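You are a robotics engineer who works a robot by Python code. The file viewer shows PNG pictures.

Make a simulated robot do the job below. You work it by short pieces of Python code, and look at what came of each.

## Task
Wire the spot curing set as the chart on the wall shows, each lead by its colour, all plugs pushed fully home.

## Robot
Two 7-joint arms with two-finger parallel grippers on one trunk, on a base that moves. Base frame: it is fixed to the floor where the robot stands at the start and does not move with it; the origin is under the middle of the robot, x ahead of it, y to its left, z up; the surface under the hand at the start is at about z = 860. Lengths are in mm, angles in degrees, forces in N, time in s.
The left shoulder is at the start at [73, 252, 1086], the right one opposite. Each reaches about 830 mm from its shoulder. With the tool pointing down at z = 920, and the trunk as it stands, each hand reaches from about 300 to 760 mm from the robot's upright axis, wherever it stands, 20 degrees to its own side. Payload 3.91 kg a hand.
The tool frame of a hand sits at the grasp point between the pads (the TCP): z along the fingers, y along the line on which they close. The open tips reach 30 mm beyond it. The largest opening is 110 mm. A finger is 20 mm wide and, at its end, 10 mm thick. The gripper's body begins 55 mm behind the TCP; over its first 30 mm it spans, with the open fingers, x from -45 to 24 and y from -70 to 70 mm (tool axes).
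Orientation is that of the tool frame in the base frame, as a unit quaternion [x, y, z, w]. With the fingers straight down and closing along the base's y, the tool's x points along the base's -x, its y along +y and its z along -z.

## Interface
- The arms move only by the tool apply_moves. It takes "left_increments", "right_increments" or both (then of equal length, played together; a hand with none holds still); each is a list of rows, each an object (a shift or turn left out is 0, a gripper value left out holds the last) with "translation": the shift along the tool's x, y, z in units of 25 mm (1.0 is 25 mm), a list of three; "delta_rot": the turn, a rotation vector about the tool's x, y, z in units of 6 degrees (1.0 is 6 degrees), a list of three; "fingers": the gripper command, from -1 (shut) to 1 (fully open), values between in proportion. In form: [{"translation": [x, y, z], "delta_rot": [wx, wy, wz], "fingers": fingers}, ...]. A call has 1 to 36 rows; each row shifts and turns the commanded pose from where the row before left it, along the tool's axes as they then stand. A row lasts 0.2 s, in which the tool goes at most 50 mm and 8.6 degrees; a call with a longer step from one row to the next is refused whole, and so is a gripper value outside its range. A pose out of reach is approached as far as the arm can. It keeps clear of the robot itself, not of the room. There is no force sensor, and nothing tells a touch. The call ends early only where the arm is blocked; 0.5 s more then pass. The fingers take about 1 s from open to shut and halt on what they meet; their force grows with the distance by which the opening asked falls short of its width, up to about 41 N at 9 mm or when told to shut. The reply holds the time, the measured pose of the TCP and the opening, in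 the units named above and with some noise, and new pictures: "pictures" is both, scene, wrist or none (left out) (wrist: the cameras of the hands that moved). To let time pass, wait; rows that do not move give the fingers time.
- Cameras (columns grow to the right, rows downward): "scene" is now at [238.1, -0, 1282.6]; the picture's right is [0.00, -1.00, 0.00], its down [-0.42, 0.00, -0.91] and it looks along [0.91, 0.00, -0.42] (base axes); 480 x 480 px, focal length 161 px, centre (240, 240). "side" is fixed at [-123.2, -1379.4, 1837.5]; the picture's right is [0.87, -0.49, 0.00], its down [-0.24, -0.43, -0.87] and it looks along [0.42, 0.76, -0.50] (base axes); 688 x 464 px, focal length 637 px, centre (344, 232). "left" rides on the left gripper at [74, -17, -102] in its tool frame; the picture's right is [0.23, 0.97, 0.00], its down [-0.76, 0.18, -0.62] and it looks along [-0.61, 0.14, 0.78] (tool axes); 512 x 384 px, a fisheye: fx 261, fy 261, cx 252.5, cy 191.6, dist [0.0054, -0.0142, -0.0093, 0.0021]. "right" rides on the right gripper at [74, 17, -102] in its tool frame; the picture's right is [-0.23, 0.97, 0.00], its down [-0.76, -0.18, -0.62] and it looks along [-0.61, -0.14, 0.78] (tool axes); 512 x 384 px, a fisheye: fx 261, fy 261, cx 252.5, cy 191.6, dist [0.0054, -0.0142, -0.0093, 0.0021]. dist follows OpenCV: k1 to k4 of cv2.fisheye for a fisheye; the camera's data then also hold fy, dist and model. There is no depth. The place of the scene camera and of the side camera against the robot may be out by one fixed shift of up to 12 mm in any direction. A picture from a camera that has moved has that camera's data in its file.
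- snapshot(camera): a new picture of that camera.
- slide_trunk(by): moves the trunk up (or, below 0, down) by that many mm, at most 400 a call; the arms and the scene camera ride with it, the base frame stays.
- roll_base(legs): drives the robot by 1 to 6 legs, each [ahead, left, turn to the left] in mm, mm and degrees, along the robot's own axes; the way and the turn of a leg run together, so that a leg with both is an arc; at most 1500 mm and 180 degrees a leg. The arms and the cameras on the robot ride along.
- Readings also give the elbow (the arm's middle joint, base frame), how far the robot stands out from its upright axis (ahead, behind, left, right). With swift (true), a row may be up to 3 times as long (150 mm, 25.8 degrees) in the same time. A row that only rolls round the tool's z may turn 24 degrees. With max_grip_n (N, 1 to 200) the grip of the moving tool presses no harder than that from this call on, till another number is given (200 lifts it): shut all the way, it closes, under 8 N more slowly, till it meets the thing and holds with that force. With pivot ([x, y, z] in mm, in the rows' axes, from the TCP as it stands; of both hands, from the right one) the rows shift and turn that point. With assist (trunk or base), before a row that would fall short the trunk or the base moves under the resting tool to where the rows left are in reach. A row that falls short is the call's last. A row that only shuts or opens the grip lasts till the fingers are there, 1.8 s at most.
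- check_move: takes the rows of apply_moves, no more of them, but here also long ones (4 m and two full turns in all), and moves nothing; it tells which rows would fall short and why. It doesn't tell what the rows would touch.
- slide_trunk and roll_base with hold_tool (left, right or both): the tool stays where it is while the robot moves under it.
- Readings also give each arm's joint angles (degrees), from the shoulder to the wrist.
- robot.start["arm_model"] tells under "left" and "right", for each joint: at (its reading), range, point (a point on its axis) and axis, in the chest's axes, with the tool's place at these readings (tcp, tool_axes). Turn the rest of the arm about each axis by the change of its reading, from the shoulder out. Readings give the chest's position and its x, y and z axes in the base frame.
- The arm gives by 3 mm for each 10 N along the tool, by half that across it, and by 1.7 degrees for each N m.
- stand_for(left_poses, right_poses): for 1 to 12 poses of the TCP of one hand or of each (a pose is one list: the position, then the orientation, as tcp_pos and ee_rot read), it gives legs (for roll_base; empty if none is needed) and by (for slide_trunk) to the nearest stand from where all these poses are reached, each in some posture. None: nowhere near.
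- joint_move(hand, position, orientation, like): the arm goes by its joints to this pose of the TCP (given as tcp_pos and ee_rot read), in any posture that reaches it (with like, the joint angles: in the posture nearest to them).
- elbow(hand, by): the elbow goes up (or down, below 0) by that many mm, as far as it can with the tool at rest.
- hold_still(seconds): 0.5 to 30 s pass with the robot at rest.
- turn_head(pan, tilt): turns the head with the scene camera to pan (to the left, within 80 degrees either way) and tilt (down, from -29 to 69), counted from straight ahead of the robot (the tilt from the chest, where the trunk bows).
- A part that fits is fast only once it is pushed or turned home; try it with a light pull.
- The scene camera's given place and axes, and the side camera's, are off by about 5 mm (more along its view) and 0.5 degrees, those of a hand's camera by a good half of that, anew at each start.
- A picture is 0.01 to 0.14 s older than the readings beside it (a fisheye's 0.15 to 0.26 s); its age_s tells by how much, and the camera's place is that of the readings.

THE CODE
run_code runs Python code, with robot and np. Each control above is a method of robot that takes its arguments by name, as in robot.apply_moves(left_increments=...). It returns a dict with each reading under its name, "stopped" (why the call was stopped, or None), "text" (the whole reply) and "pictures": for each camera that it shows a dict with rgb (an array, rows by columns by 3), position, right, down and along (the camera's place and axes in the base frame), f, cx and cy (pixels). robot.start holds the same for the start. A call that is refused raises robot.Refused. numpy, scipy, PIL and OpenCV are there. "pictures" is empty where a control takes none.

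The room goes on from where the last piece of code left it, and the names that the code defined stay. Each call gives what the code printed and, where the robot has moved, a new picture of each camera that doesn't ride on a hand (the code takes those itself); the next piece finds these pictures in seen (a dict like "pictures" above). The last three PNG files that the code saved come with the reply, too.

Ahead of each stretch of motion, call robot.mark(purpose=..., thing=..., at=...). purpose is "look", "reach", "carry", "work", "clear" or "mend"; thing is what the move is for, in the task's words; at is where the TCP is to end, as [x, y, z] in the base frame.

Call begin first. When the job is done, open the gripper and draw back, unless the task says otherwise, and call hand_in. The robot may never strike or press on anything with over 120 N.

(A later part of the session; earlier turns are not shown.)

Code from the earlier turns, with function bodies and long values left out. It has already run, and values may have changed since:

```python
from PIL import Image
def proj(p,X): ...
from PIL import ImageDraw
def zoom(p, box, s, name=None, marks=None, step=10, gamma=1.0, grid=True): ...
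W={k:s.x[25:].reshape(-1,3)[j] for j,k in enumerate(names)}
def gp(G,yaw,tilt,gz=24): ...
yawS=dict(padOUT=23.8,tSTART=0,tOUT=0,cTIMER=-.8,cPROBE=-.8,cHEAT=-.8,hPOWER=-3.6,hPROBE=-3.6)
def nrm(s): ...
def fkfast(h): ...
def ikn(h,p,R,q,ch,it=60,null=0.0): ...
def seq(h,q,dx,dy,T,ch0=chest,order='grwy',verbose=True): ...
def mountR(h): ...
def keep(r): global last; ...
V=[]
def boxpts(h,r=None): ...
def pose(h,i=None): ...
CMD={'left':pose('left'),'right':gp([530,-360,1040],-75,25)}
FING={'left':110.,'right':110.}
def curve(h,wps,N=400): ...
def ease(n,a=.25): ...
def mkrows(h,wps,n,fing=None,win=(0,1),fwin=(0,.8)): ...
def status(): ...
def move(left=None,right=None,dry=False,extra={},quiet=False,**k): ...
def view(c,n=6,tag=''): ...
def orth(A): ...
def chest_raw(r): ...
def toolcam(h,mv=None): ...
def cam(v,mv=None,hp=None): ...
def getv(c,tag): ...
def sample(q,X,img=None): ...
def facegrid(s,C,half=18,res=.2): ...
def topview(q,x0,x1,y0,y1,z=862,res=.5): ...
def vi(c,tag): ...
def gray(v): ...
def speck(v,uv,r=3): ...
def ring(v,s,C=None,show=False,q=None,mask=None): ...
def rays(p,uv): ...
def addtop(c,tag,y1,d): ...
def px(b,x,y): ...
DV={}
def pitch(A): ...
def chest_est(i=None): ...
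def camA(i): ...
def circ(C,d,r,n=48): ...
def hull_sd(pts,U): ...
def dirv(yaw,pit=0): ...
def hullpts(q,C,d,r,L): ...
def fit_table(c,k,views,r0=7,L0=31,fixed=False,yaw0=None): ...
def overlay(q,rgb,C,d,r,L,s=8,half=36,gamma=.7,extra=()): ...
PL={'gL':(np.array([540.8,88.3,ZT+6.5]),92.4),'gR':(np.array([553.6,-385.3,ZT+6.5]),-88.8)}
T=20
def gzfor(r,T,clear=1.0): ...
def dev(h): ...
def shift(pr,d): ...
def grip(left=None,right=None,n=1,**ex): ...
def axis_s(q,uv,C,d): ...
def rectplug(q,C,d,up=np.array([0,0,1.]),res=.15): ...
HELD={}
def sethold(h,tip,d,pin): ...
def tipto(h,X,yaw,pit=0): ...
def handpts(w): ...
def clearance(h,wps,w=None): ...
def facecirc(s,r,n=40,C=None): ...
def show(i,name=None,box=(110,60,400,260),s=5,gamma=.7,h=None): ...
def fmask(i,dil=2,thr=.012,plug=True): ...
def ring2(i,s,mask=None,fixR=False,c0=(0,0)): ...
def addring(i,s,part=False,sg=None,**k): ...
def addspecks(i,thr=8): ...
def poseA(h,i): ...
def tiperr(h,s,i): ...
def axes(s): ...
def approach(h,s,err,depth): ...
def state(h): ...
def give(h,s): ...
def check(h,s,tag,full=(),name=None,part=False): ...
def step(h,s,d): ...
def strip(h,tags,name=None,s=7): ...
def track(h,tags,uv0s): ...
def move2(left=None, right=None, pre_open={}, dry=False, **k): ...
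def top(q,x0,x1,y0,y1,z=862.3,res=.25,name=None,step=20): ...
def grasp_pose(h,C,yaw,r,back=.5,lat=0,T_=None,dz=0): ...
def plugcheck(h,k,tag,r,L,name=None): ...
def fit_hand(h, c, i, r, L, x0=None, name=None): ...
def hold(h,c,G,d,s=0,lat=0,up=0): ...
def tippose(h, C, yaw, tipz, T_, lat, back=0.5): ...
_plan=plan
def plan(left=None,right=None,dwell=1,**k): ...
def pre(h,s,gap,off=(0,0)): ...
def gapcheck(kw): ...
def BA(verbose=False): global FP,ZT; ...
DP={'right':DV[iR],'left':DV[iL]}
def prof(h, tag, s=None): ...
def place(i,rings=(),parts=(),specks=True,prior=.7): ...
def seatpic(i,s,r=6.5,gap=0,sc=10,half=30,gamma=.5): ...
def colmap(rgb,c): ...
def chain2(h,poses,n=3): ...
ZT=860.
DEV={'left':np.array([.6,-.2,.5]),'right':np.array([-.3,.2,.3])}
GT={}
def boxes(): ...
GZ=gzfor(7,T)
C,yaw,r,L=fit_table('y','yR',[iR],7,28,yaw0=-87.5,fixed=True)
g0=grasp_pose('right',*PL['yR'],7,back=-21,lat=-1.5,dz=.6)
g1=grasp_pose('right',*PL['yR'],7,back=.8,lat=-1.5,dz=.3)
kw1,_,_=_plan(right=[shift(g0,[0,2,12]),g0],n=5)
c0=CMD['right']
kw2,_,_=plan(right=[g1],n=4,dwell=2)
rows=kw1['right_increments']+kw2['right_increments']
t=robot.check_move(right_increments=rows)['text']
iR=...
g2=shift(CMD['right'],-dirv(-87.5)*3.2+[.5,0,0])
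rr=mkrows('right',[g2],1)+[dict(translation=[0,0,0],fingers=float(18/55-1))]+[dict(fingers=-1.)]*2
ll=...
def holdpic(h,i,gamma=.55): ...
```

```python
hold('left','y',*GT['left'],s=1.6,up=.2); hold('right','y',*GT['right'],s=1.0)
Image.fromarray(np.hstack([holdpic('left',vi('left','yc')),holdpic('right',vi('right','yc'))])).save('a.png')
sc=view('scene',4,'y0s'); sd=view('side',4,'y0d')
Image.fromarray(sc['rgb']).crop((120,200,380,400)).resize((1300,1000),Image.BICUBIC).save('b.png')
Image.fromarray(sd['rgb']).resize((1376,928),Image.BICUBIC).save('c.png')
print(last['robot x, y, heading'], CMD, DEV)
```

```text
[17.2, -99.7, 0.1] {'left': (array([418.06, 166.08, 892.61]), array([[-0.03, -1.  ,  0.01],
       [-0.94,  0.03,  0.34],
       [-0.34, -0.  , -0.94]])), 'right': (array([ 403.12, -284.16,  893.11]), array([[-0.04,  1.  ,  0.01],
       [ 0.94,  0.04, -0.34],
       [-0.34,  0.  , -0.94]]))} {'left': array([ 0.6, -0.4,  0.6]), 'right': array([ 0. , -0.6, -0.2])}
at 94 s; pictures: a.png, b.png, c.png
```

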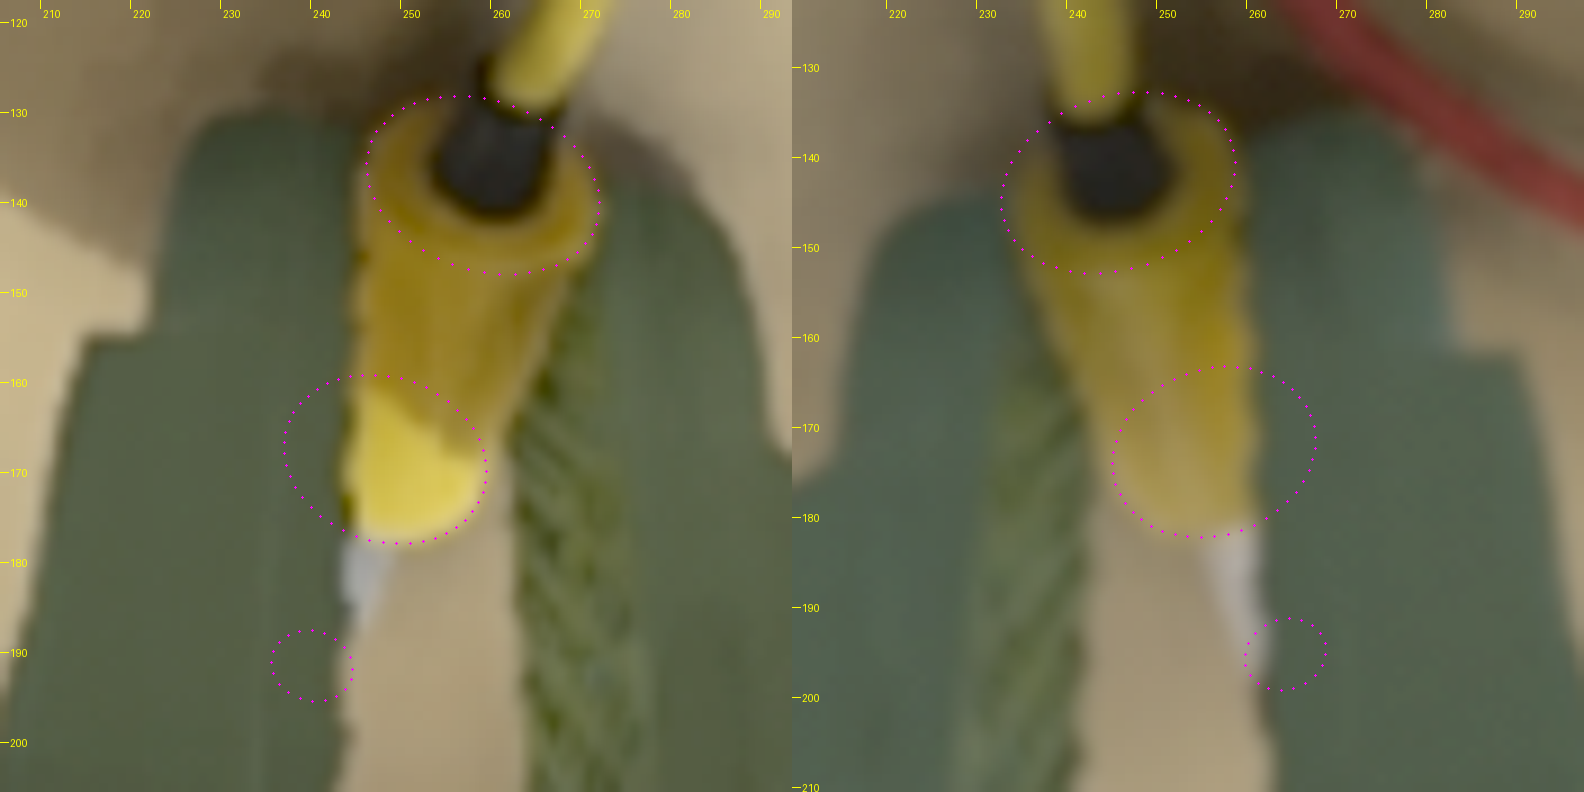

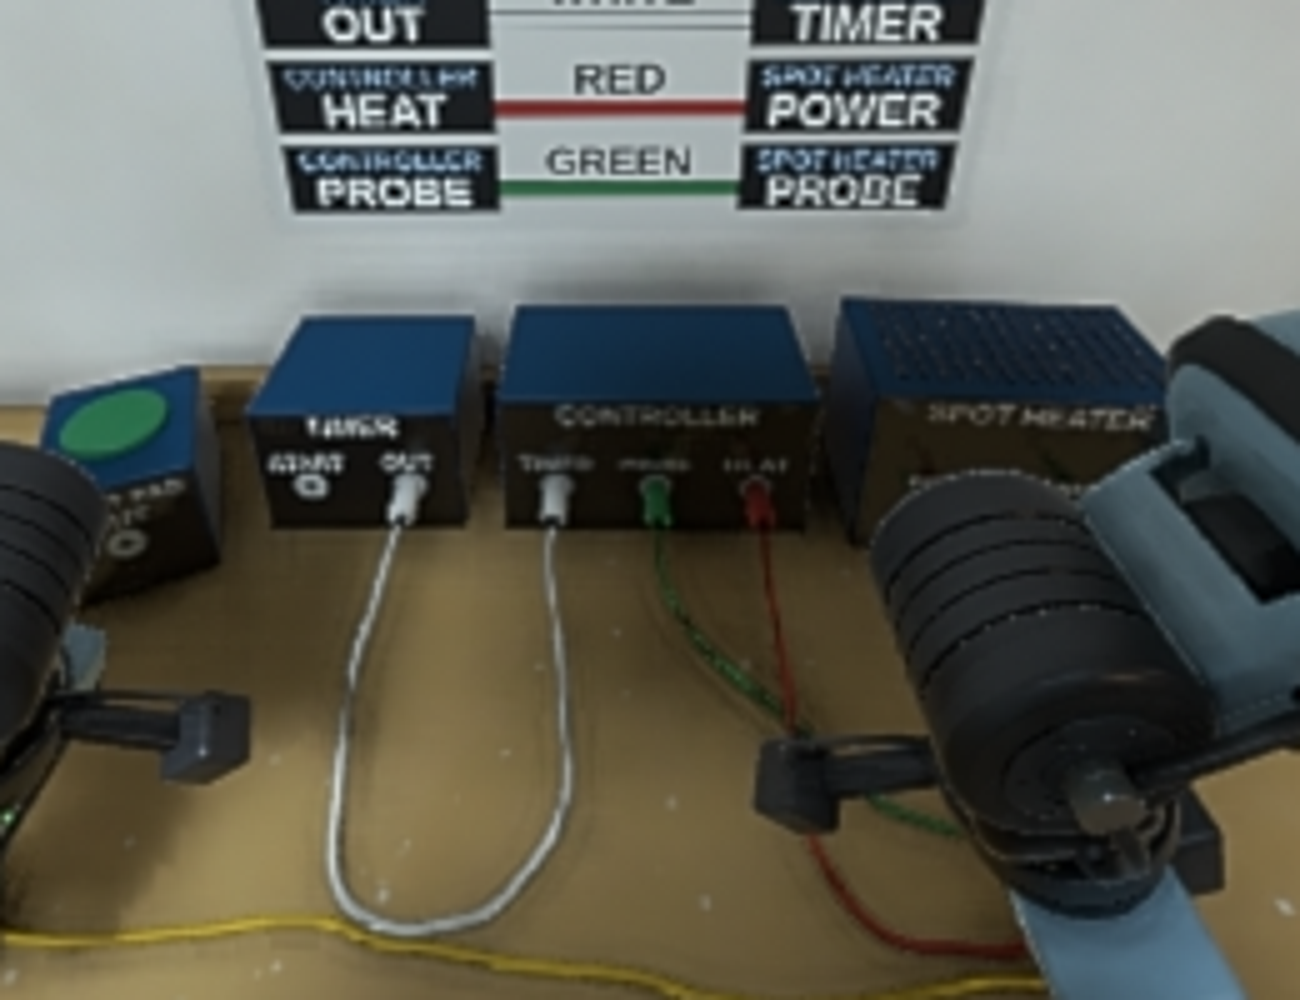

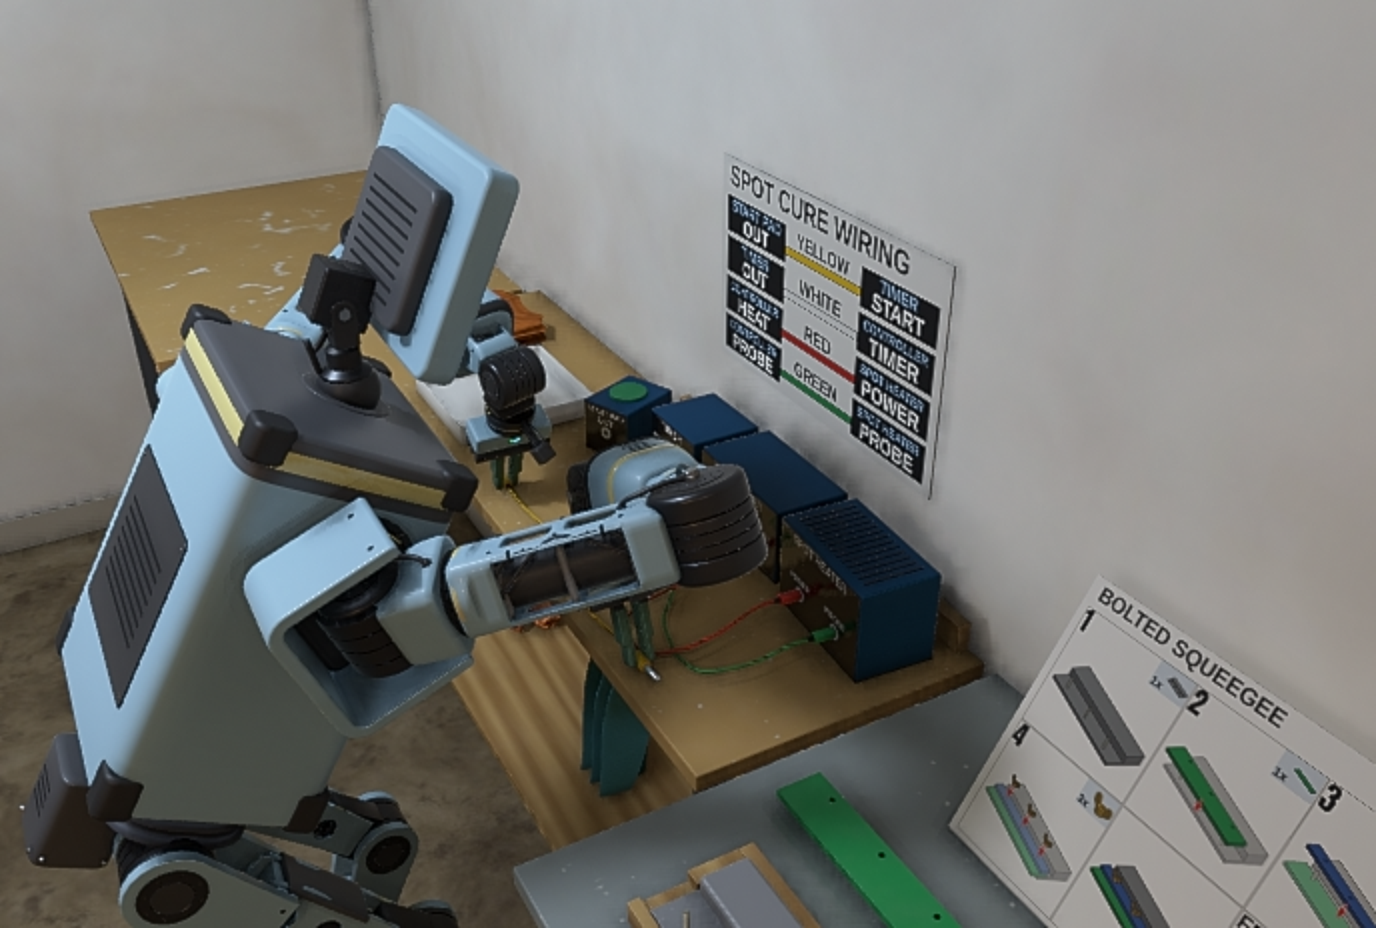

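```python
nP=nrm('padOUT'); eP=np.array([-nP[1],nP[0],0]); FC=(W['pTL']+W['pTR'])/2; FC[2]=0
print(axes('padOUT').T@(FC-W['padOUT']), np.linalg.norm(W['pTL']-W['pTR']))
def padbox(dp=106,hw=43.3,ht=83,O=None):
    O=W['padOUT'].copy() if O is None else O.copy(); O[2]=ZT; P=[]
    c=[O+a*nP+b*eP+[0,0,z] for a in(0,dp) for b in(-hw,hw) for z in(0,ht)]
    for i in range(8):
        for j in range(i):
            if bin(i^j).count('1')==1: P+=list(np.linspace(c[i],c[j],12))
    return np.array(P)
def padpic(i,s=6,half=70,gamma=.6,**k):
    v=V[i]; q=camA(i) if v['cam'] in('left','right') else cam(v); P=padbox(**k); uv=proj(q,P); c=uv.mean(0).round().astype(int); box=(c[0]-half,c[1]-half,c[0]+half,c[1]+half)
    im=zoom(v,box,s,gamma=gamma); dr=ImageDraw.Draw(im)
    for u in (uv-box[:2]+.5)*s: dr.ellipse([u[0]-1,u[1]-1,u[0]+1,u[1]+1],fill=(255,0,255))
    return np.array(im)
Image.fromarray(np.vstack([np.hstack([padpic(i,4,75) for i in (0,66,52)]),np.hstack([padpic(2,10,30),padpic(3,10,30),padpic(83,10,30)])])).save('a.png')
Image.fromarray(V[0]['rgb']).resize((1280,960),Image.BICUBIC).save('b.png')
Image.fromarray(V[11]['rgb']).crop((60,200,300,400)).resize((1200,1000),Image.BICUBIC).save('c.png')
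```

```text
[   1.47    0.33 -900.  ] 86.26317513697866
at 94 s; pictures: a.png, b.png, c.png
```

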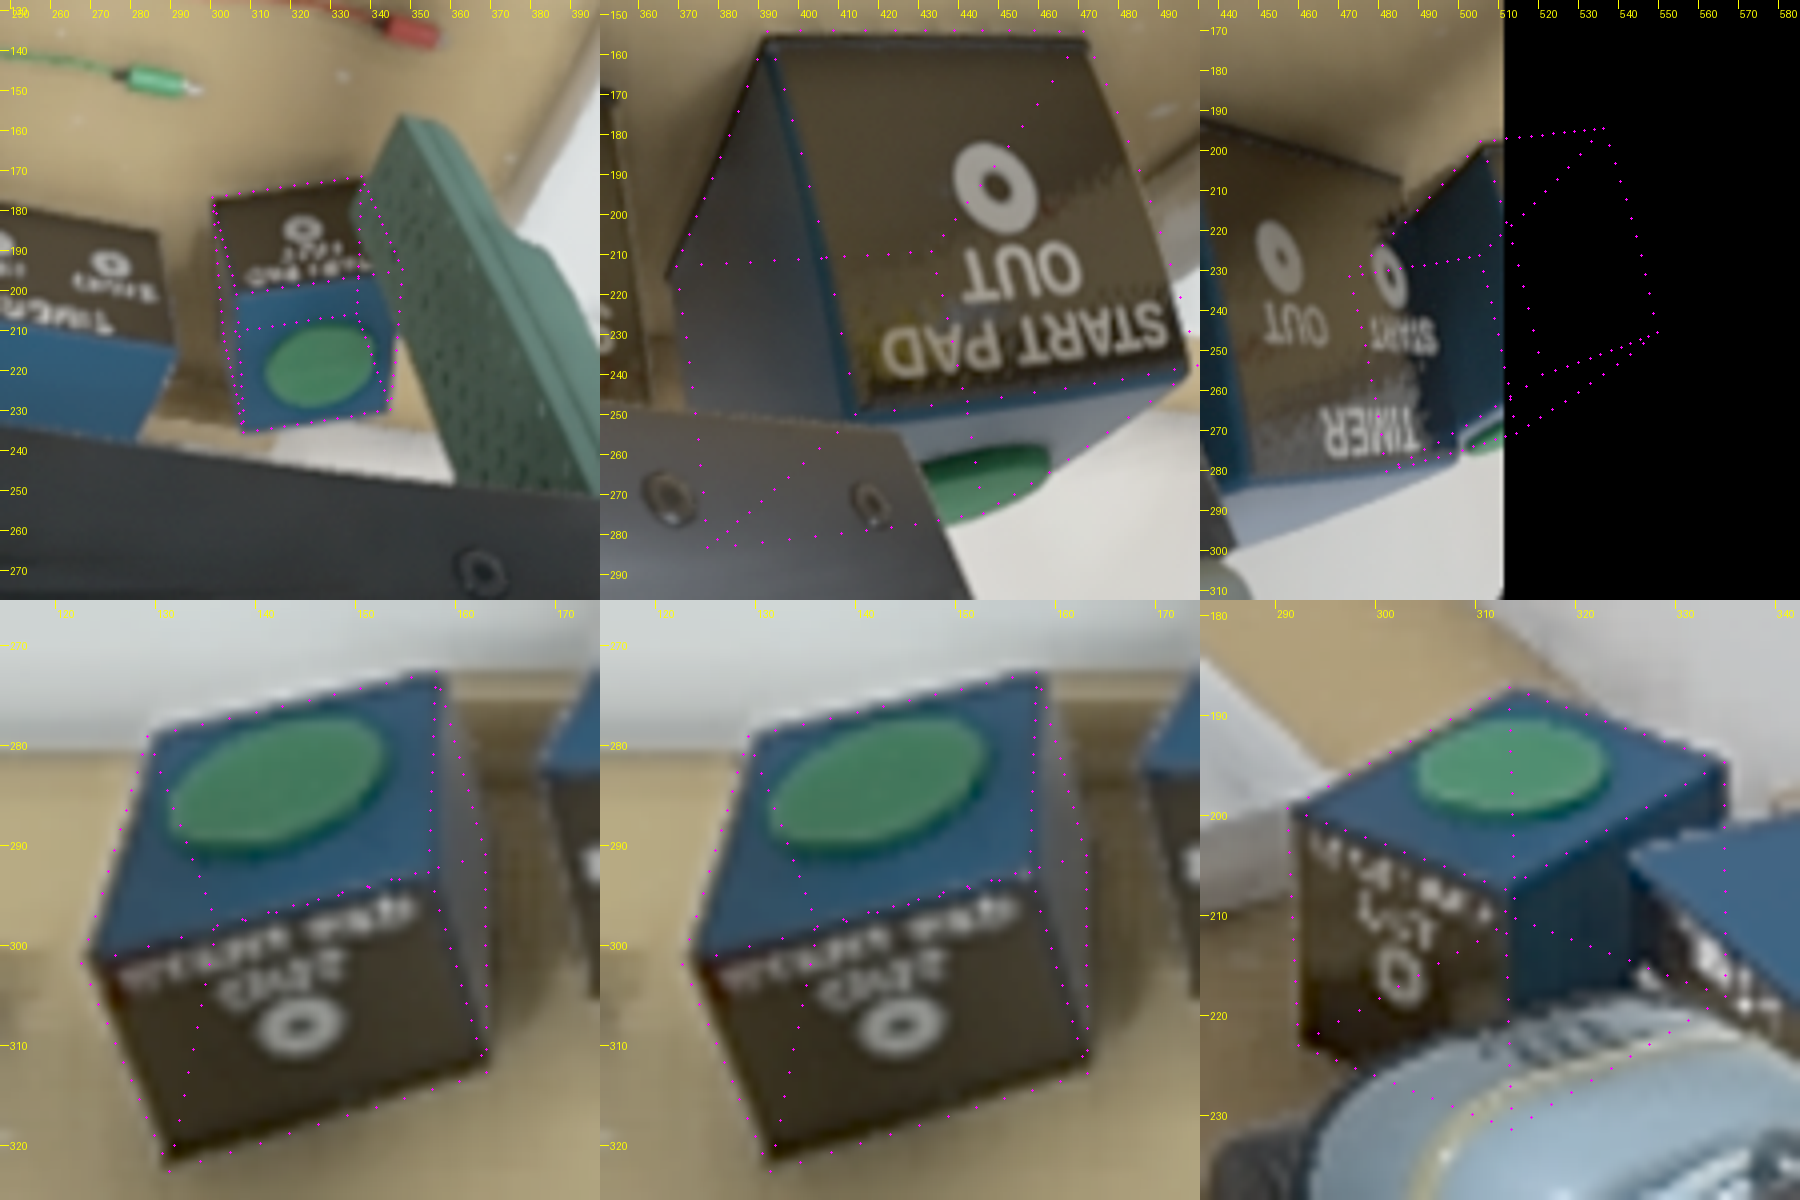

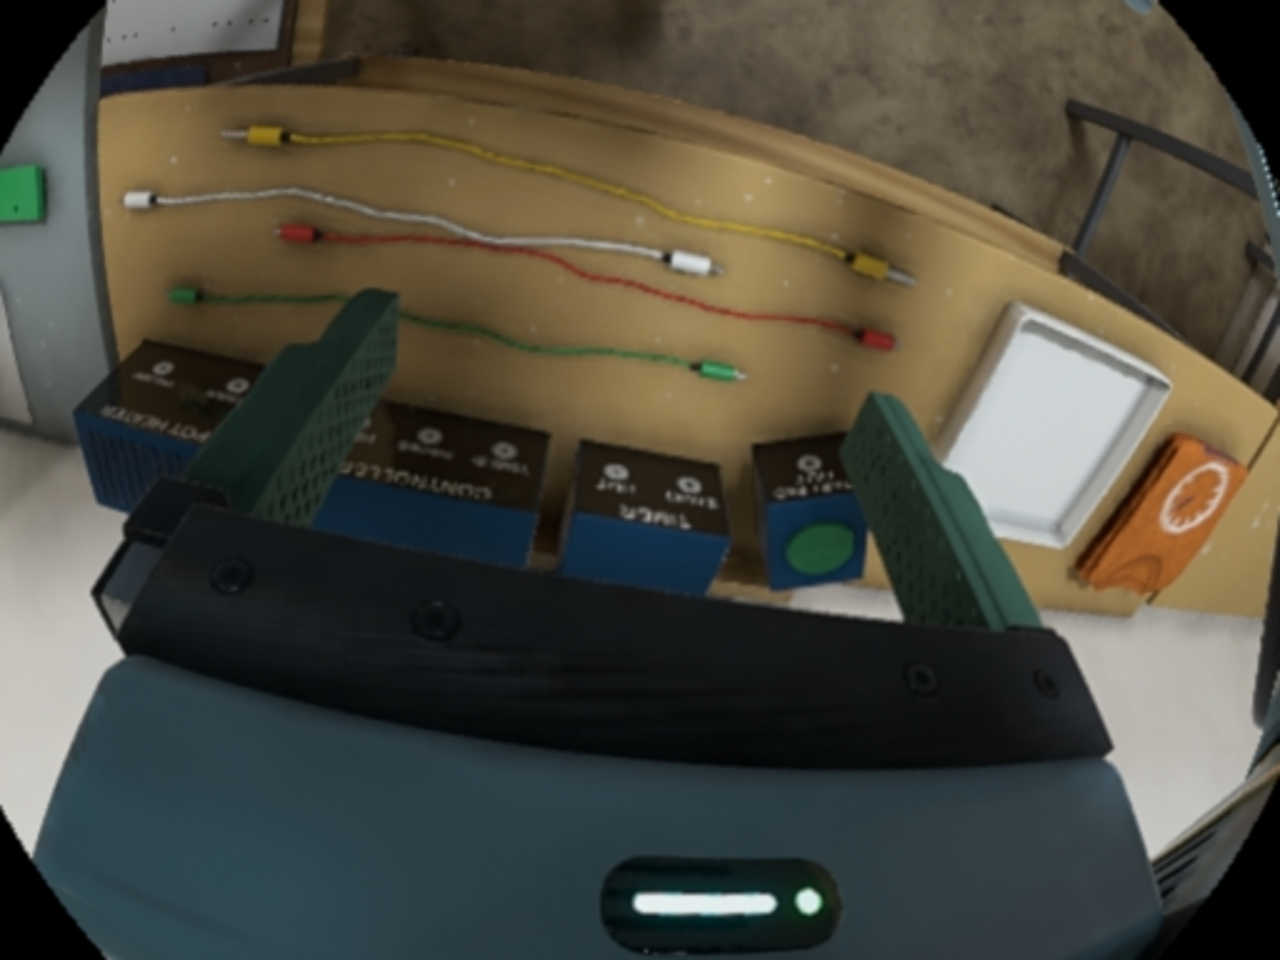

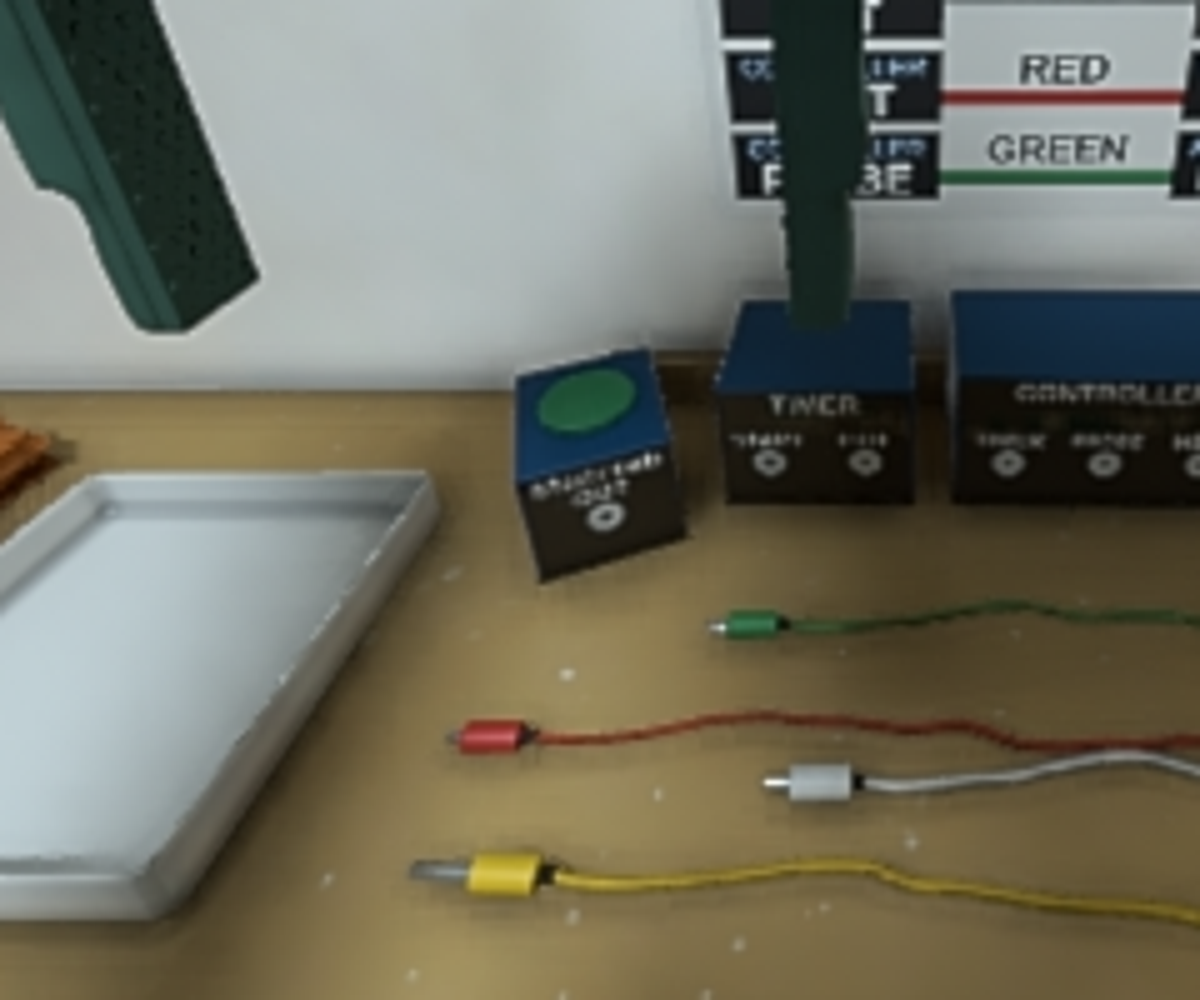

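```python
def padgrip(back=88,zt=918,tilt=0,O=None):
    O=(W['padOUT'] if O is None else O).copy(); O[2]=zt
    return gp(O+back*nP,yawS['padOUT'],tilt,30)
def test(dy,Lp,dx=0,gap=-34):
    sh=np.array([-dx,-dy,0.])
    Rp=shift(pre('right','padOUT',gap),sh); R0_=shift(pre('right','padOUT',13),sh); Lq=shift(Lp,sh)
    L=[shift(gp((480,250,1000),30,10),[0,-dy/2,0]),shift(Lq,[0,0,60]),Lq,Lq,Lq]
    Rr=[gp((450,-290,980),-30,20),gp((450,-290,980),0,20),gp((450,-290,980),0,20),R0_,Rp]
    t=robot.check_move(left_increments=chain2('left',L,7),right_increments=chain2('right',Rr,7))['text']
    A=Lq[0]+handpts(87)@Lq[1].T; B=Rp[0]+handpts(13)@Rp[1].T
    print(dy,dx,'gap',np.linalg.norm(A[:,None]-B[None],axis=2).min().round(1),t)
for dy in(150,200,250):
    for tl in(0,-5,-10): test(dy,padgrip(tilt=tl))
```

```text
150 0 gap 15.7 every row is in reach
150 0 gap 24.4 every row is in reach
150 0 gap 35.8 every row is in reach
200 0 gap 15.7 every row is in reach
200 0 gap 24.4 every row is in reach
200 0 gap 35.8 every row is in reach
250 0 gap 15.7 every row is in reach
250 0 gap 24.4 every row is in reach
250 0 gap 35.8 left hand would fall short: row 14 (row 14: the arm is stretched; short by 5.0 mm and 0.0 degrees; another posture of the arm reaches the last pose; with assist the robot looks for a place from which the rows are in reach)
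at 94 s; pictures: scene, side
```

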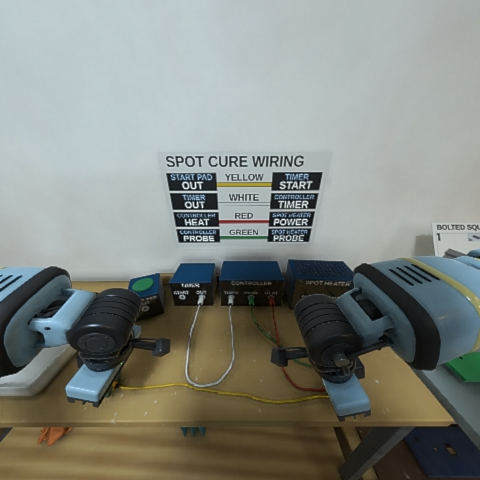

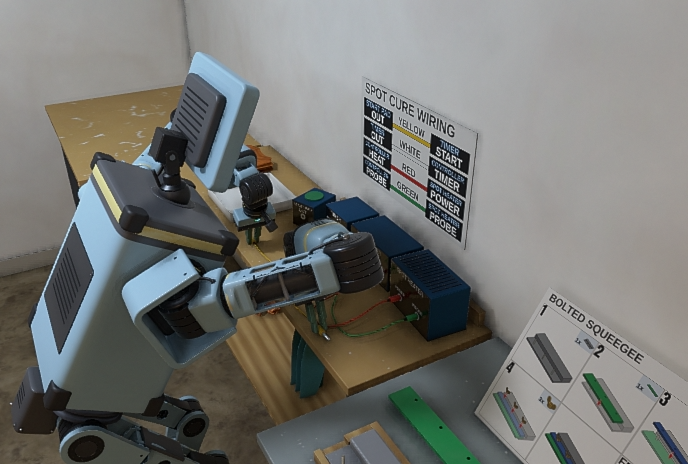

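```python
for b in(80,70,60,40,10): print(b,end=' '); test(175,padgrip(back=b,tilt=0))
for b in(88,80,70): print(b,end=' '); test(175,padgrip(back=b,tilt=-7))
for dy in(100,125): test(dy,padgrip(tilt=-7))
L=[gp((422,170,915),84,20),gp((470,135,945),45,20),pre('left','tSTART',45,(0,12)),pre('left','tSTART',13)]
Rr=[gp((400,-272,925),-82,20),gp((425,-225,965),-45,20),gp((455,-195,985),5,20)]
print(clearance('left',L),clearance('right',Rr))
kw,hs,n=plan(L,Rr,dwell=2); gapcheck(kw); move(left=L,right=Rr,dry=True)
```

```text
80 175 0 gap 12.6 every row is in reach
70 175 0 gap 13.5 every row is in reach
60 175 0 gap 7.5 every row is in reach
40 175 0 gap 14.1 right hand would fall short: row 33, 34, 35 (row 33: the arm would meet the other arm; short by 7.0 mm and 0.0 degrees; another posture of the arm reaches the last pose; with assist the robot looks for a place from which the rows are in reach)
10 175 0 gap 3.3 right hand would fall short: row 28, 29, 30, 31, 32, 33, 34, 35 (row 28: the arm would meet the other arm; short by 7.0 mm and 1.0 degrees; another posture of the arm reaches the last pose; with assist the robot looks for a place from which the rows are in reach)
88 175 0 gap 28.8 every row is in reach
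80 175 0 gap 22.4 every row is in reach
70 175 0 gap 16.6 every row is in reach
100 0 gap 28.8 every row is in reach
125 0 gap 28.8 every row is in reach
(42.2, 'p', np.float64(1.0), [-10.0, 10.0, 30.0]) (158.7, 'h', np.float64(0.0), [-24.0, 56.0, -55.0])
[(423, 195), (418, 188), (410, 179), (400, 168), (388, 155), (375, 142), (362, 133), (351, 129), (341, 130), (334, 135), (326, 143), (319, 155), (312, 168), (307, 175), (305, 177), (305, 180), (308, 182), (313, 186), (318, 191), (322, 194), (322, 194), (322, 194)]
20 rows: every row is in reach
at 94 s; pictures: scene, side
```

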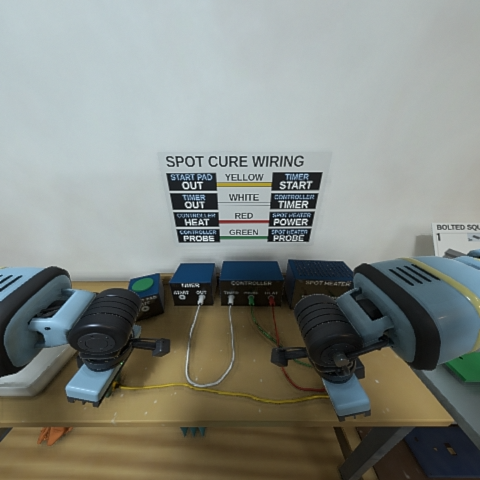

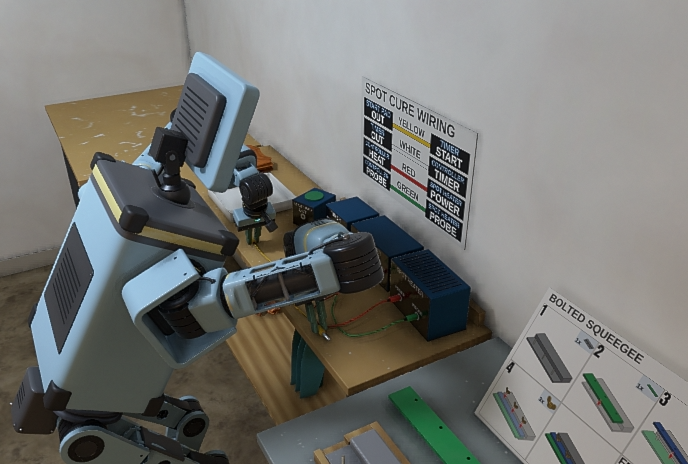

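```python
L=[gp((420,172,915),84,20),gp((462,138,955),45,20),pre('left','tSTART',48,(0,14)),pre('left','tSTART',13)]
Rr=[gp((400,-282,928),-83,20),gp((420,-255,975),-48,20),gp((455,-235,1000),0,20)]
print(clearance('left',L),clearance('right',Rr))
kw,hs,n=plan(L,Rr,dwell=2); gapcheck(kw)
robot.mark(purpose='carry',thing='yellow lead, plug to TIMER START',at=[float(x) for x in L[-1][0]])
move(left=L,right=Rr,dwell=2)
view('left',8,'yp'); i=len(V)-1; view('right',4,'yw')
Image.fromarray(V[i]['rgb']).resize((1536,1152),Image.BICUBIC).save('a.png')
Image.fromarray(np.hstack([holdpic('left',i),holdpic('right',i+1)])).save('b.png')
show(i,'c.png')
```

```text
(42.2, 'p', np.float64(1.0), [-10.0, 10.0, 30.0]) (154.4, 'h', np.float64(1.0), [-10.0, -10.0, 30.0])
[(425, 197), (422, 193), (418, 188), (413, 181), (406, 171), (397, 162), (387, 155), (379, 153), (371, 155), (365, 161), (359, 170), (352, 182), (347, 197), (343, 210), (342, 212), (343, 217), (347, 222), (352, 226), (357, 230), (360, 233), (360, 233), (360, 233)]
20 rows
left pos [569.35  88.25 925.56] dev(world) [ 1.45 -1.57  1.13] rot [0.08 0.03 0.07] w 12.1 q [141.3, 40.7, -112.3, 109.8, 82.8, -69.4, 70.3] read-fk [-0.55 -0.85  1.04]
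right pos [ 446.91 -235.75 1021.38] dev(world) [ 0.12 -0.75 -1.17] rot [0.04 0.04 0.06] w 12.5 q [149.1, 39.5, -96.9, 128.6, -86.0, 84.7, -91.5] read-fk [-0.31  0.55  0.32]
t 99.0 stopped None chest [75.3, -100.3, 1094.8] [0.8583, 0.0, -0.5132] [-350.0, 164.0]
at 99 s; pictures: scene, side, a.png, b.png, c.png
```

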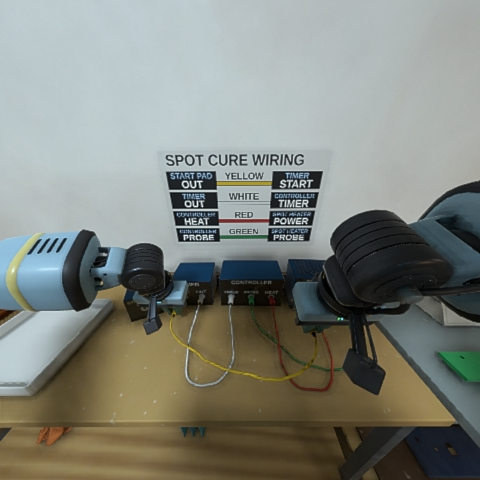

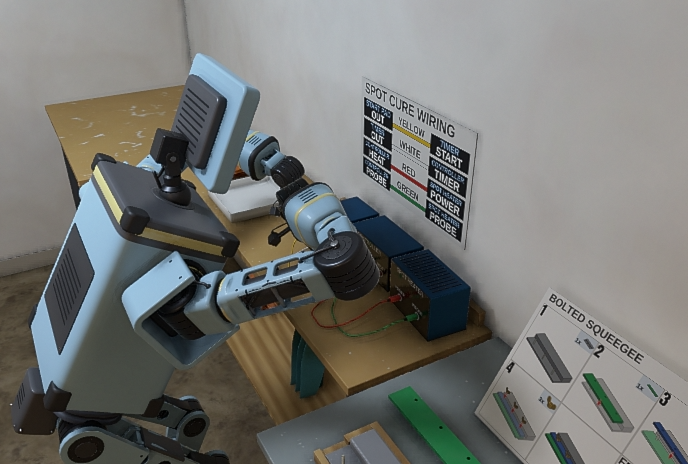

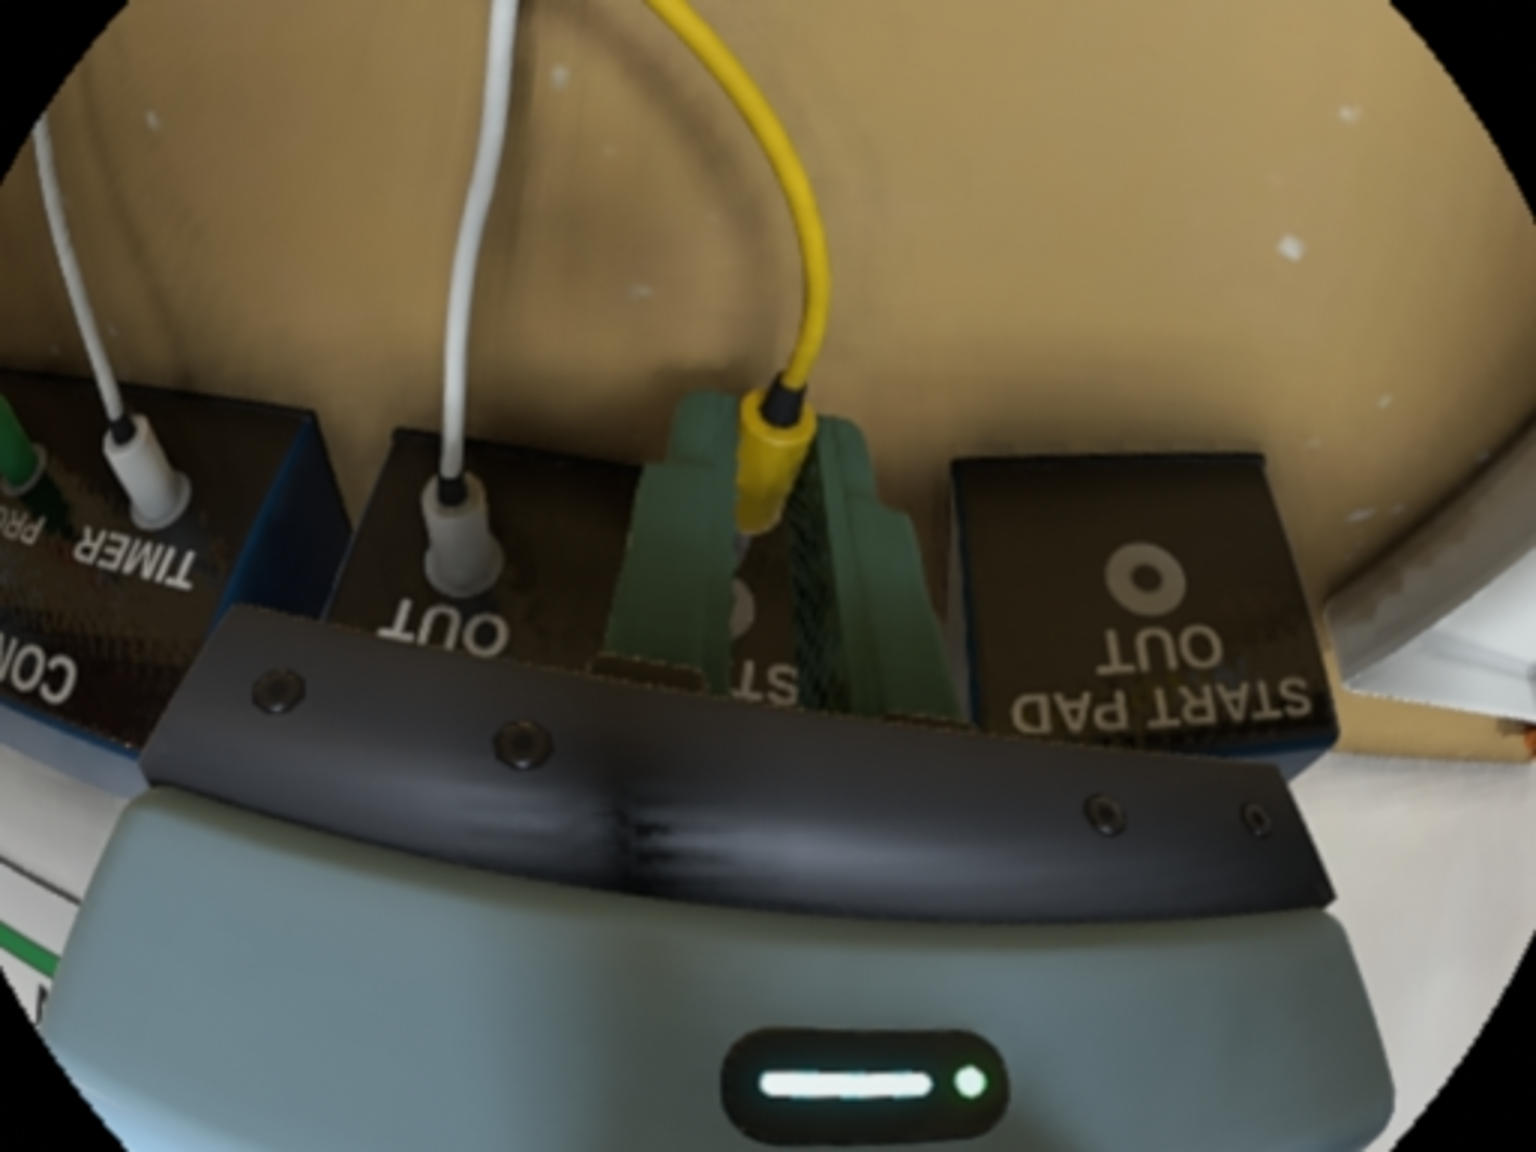

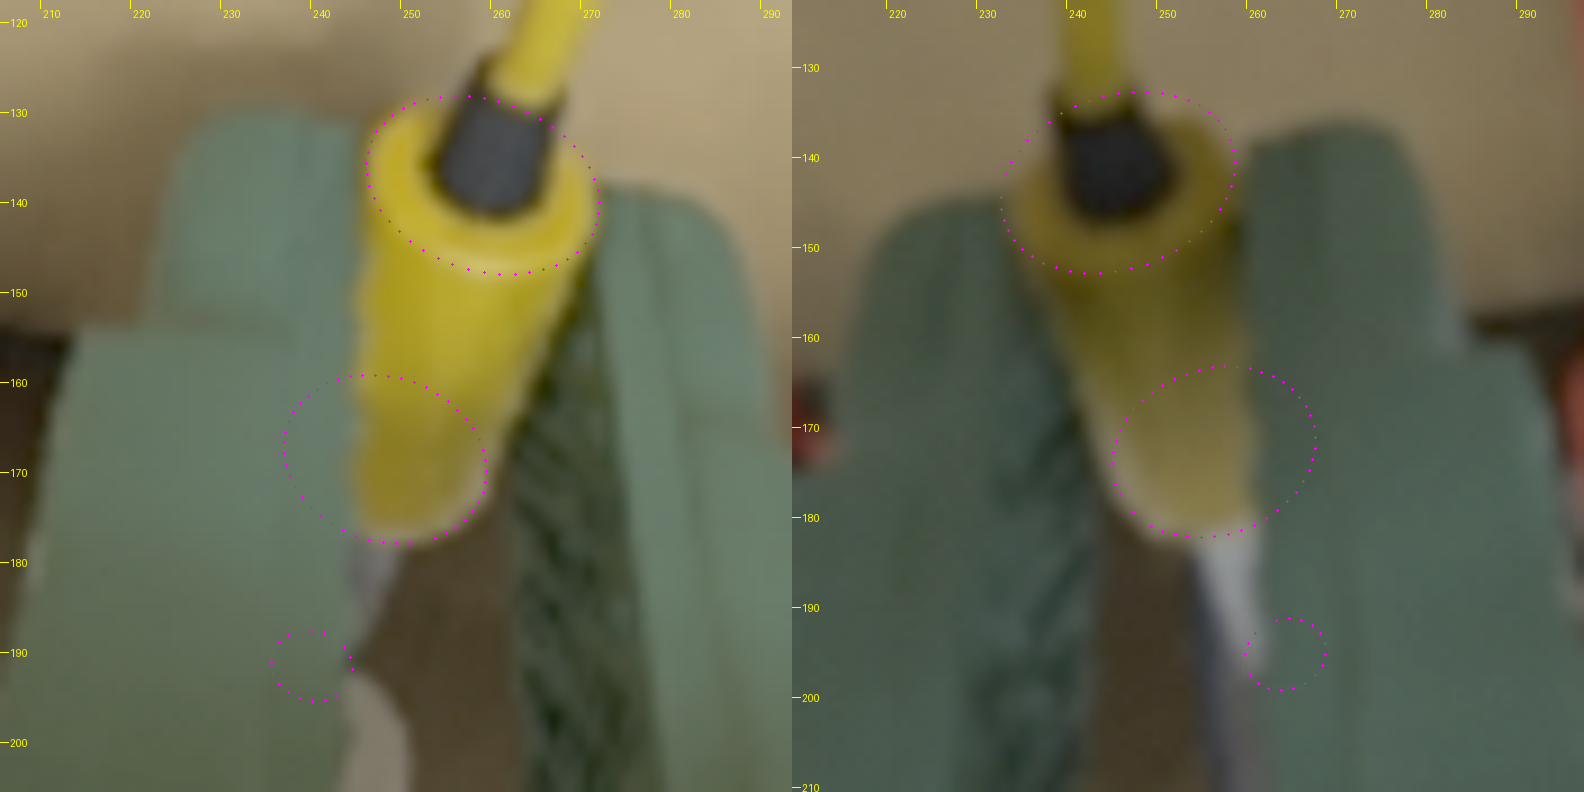

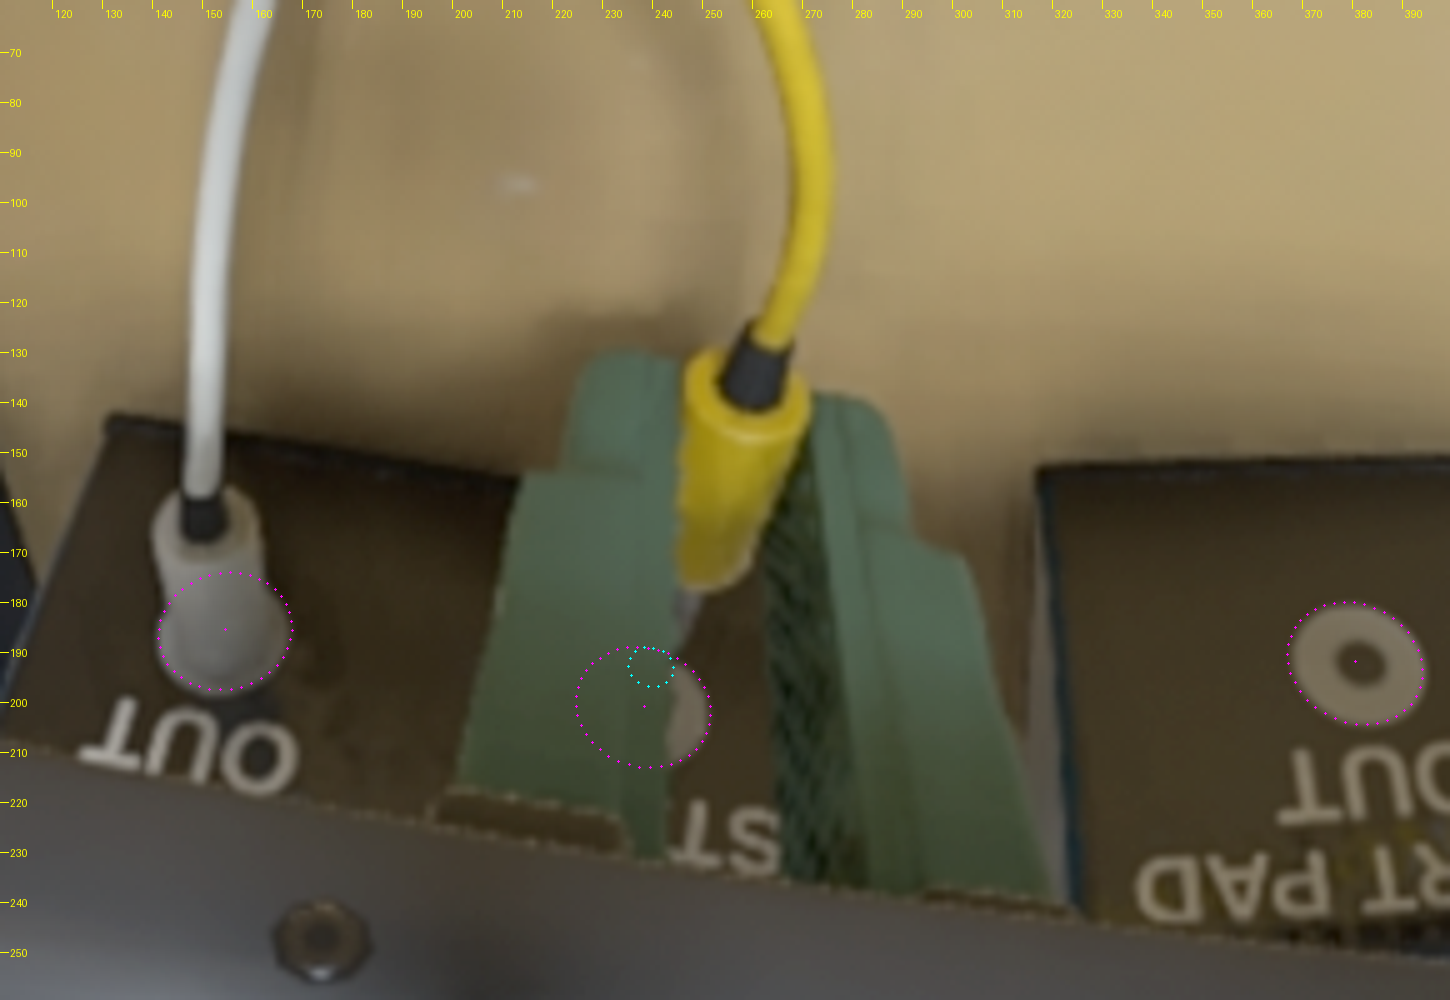

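```python
i=vi('left','yp')
place(i,['padOUT'],['tSTART']); e=tiperr('left','tSTART',i); show(i,'a.png',box=(130,150,410,230),s=7)
for tg,s_ in(('wp','tOUT'),('w4','tOUT'),('w6','tOUT'),('rp','cHEAT'),('r4','cHEAT'),('r6','cHEAT')):
    j=vi('left',tg); print(tg,pose('left',V[j]['i'])[0]-W[s_],DV.get(j))
```

```text
left yp padOUT [381.57 192.28] [-0.62 -0.38 10.06  3.95  0.74] 1.7
left yp tSTART [237.61 201.12] [ 0.49 -0.44 10.2   3.7   0.75] 1.6
left yp ['s1', 's11']
dv [ 0.61 -0.01 -0.7  -0.01  0.    0.  ] res ['padOUT', 'tSTART', 's1', 's11'] [-1.1  0.   2.2  0.1  0.4 -0.4  0.2 -0.1]
left tSTART tip along,left,up [-11.55  -1.08  -0.2 ] yaw,pitch [ 0.07 -0.03]
wp [-49.08   0.12  26.16] [ 0.55  0.12 -0.17  0.04  0.   -0.04]
w4 [-30.99   0.24  26.32] [-0.83  0.07 -0.64  0.16  0.02 -0.12]
w6 [-21.12  -0.65  27.7 ] [-0.86  0.86 -1.31  0.03  0.03 -0.01]
rp [-47.43   2.19  25.  ] [ 0.55 -0.43  0.08  0.01 -0.   -0.07]
r4 [-30.85   0.63  25.14] [ 0.3   0.23 -0.82 -0.01  0.01 -0.07]
r6 [-22.11  -0.4   26.41] [-1.05  0.26 -1.   -0.03  0.02  0.01]
at 99 s; pictures: a.png
```

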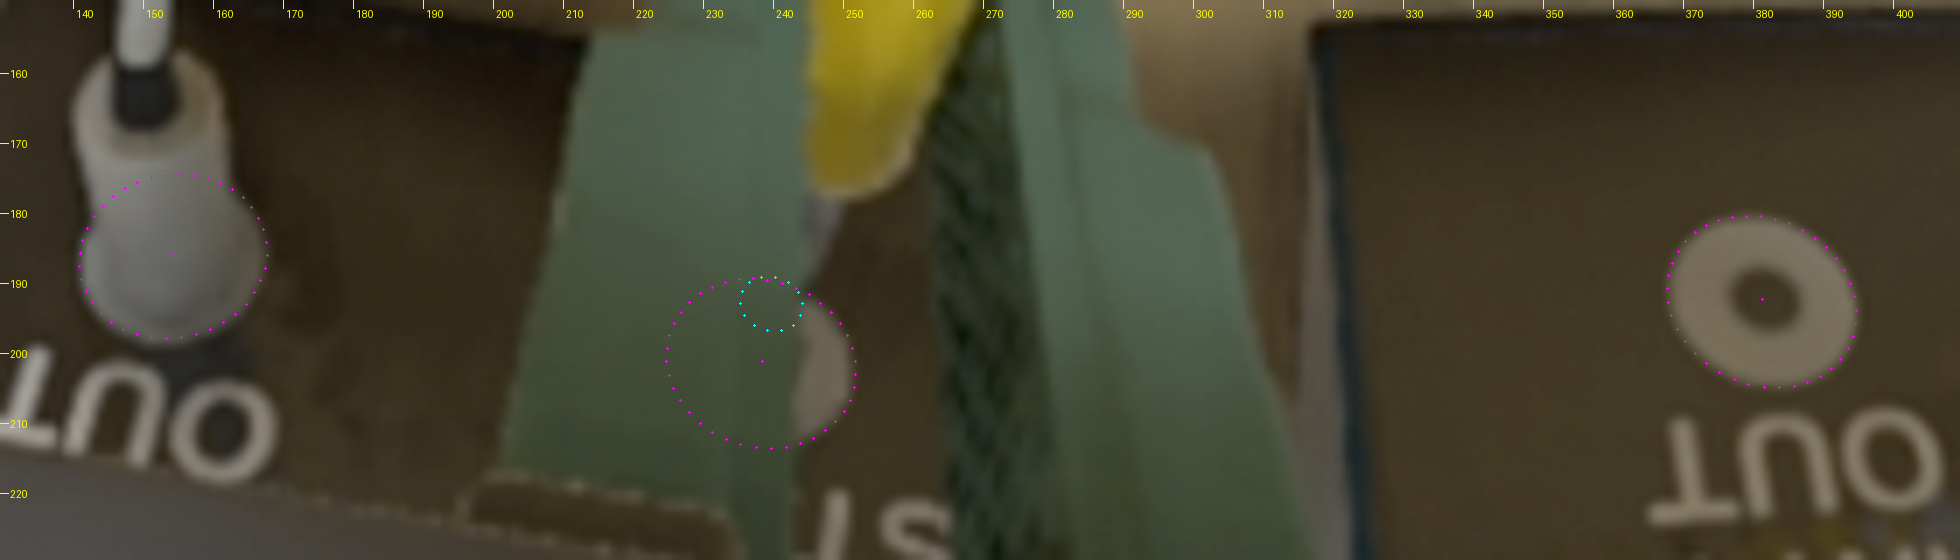

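```python
S0={h:state(h) for h in CMD}; DP['left']=DV[i]
w=approach('left','tSTART',np.array([e[0]-.6,-.3,-.45]),6)
robot.mark(purpose='work',thing='yellow plug into TIMER START',at=[float(x) for x in (w[-1][0]+[24,0,0])])
move(left=w,n=6,dwell=2)
give('left','tSTART'); e2=check('left','tSTART','y4',['padOUT'],'a.png',part=True)
strip('left',['yp','y4'],'b.png')
```

```text
6 rows
left pos [587.23  89.08 925.16] dev(world) [ 1.17 -1.06  0.28] rot [0.09 0.05 0.12] w 12.1 q [140.2, 39.4, -111.7, 105.6, 83.5, -69.1, 67.5] read-fk [ 0.77  0.42 -0.36]
right pos [ 446.92 -235.73 1021.23] dev(world) [ 0.13 -0.73 -1.32] rot [0.04 0.05 0.06] w 12.5 q [149.1, 39.5, -96.9, 128.6, -86.0, 84.7, -91.5] read-fk [-0.42  0.53  0.37]
t 100.9 stopped None chest [75.4, -100.3, 1094.8] [0.8582, 0.0, -0.5133] [-350.0, 164.0]
left lag along,left,up [-0.28  0.51 -0.85] rot [0.09 0.05 0.12]
left y4 padOUT [395.6  179.02] [-0.53 -0.39 10.08  3.89  0.76] 1.9
left y4 tSTART [240.42 189.21] [ 0.7  -0.56 10.2   3.7   0.76] 1.9
dv [ 1.05  0.5  -1.15 -0.01  0.    0.  ]
left tSTART tip along,left,up [ 6.75  0.3  -1.07] yaw,pitch [ 0.12 -0.05]
at 101 s; pictures: scene, side, a.png, b.png
```

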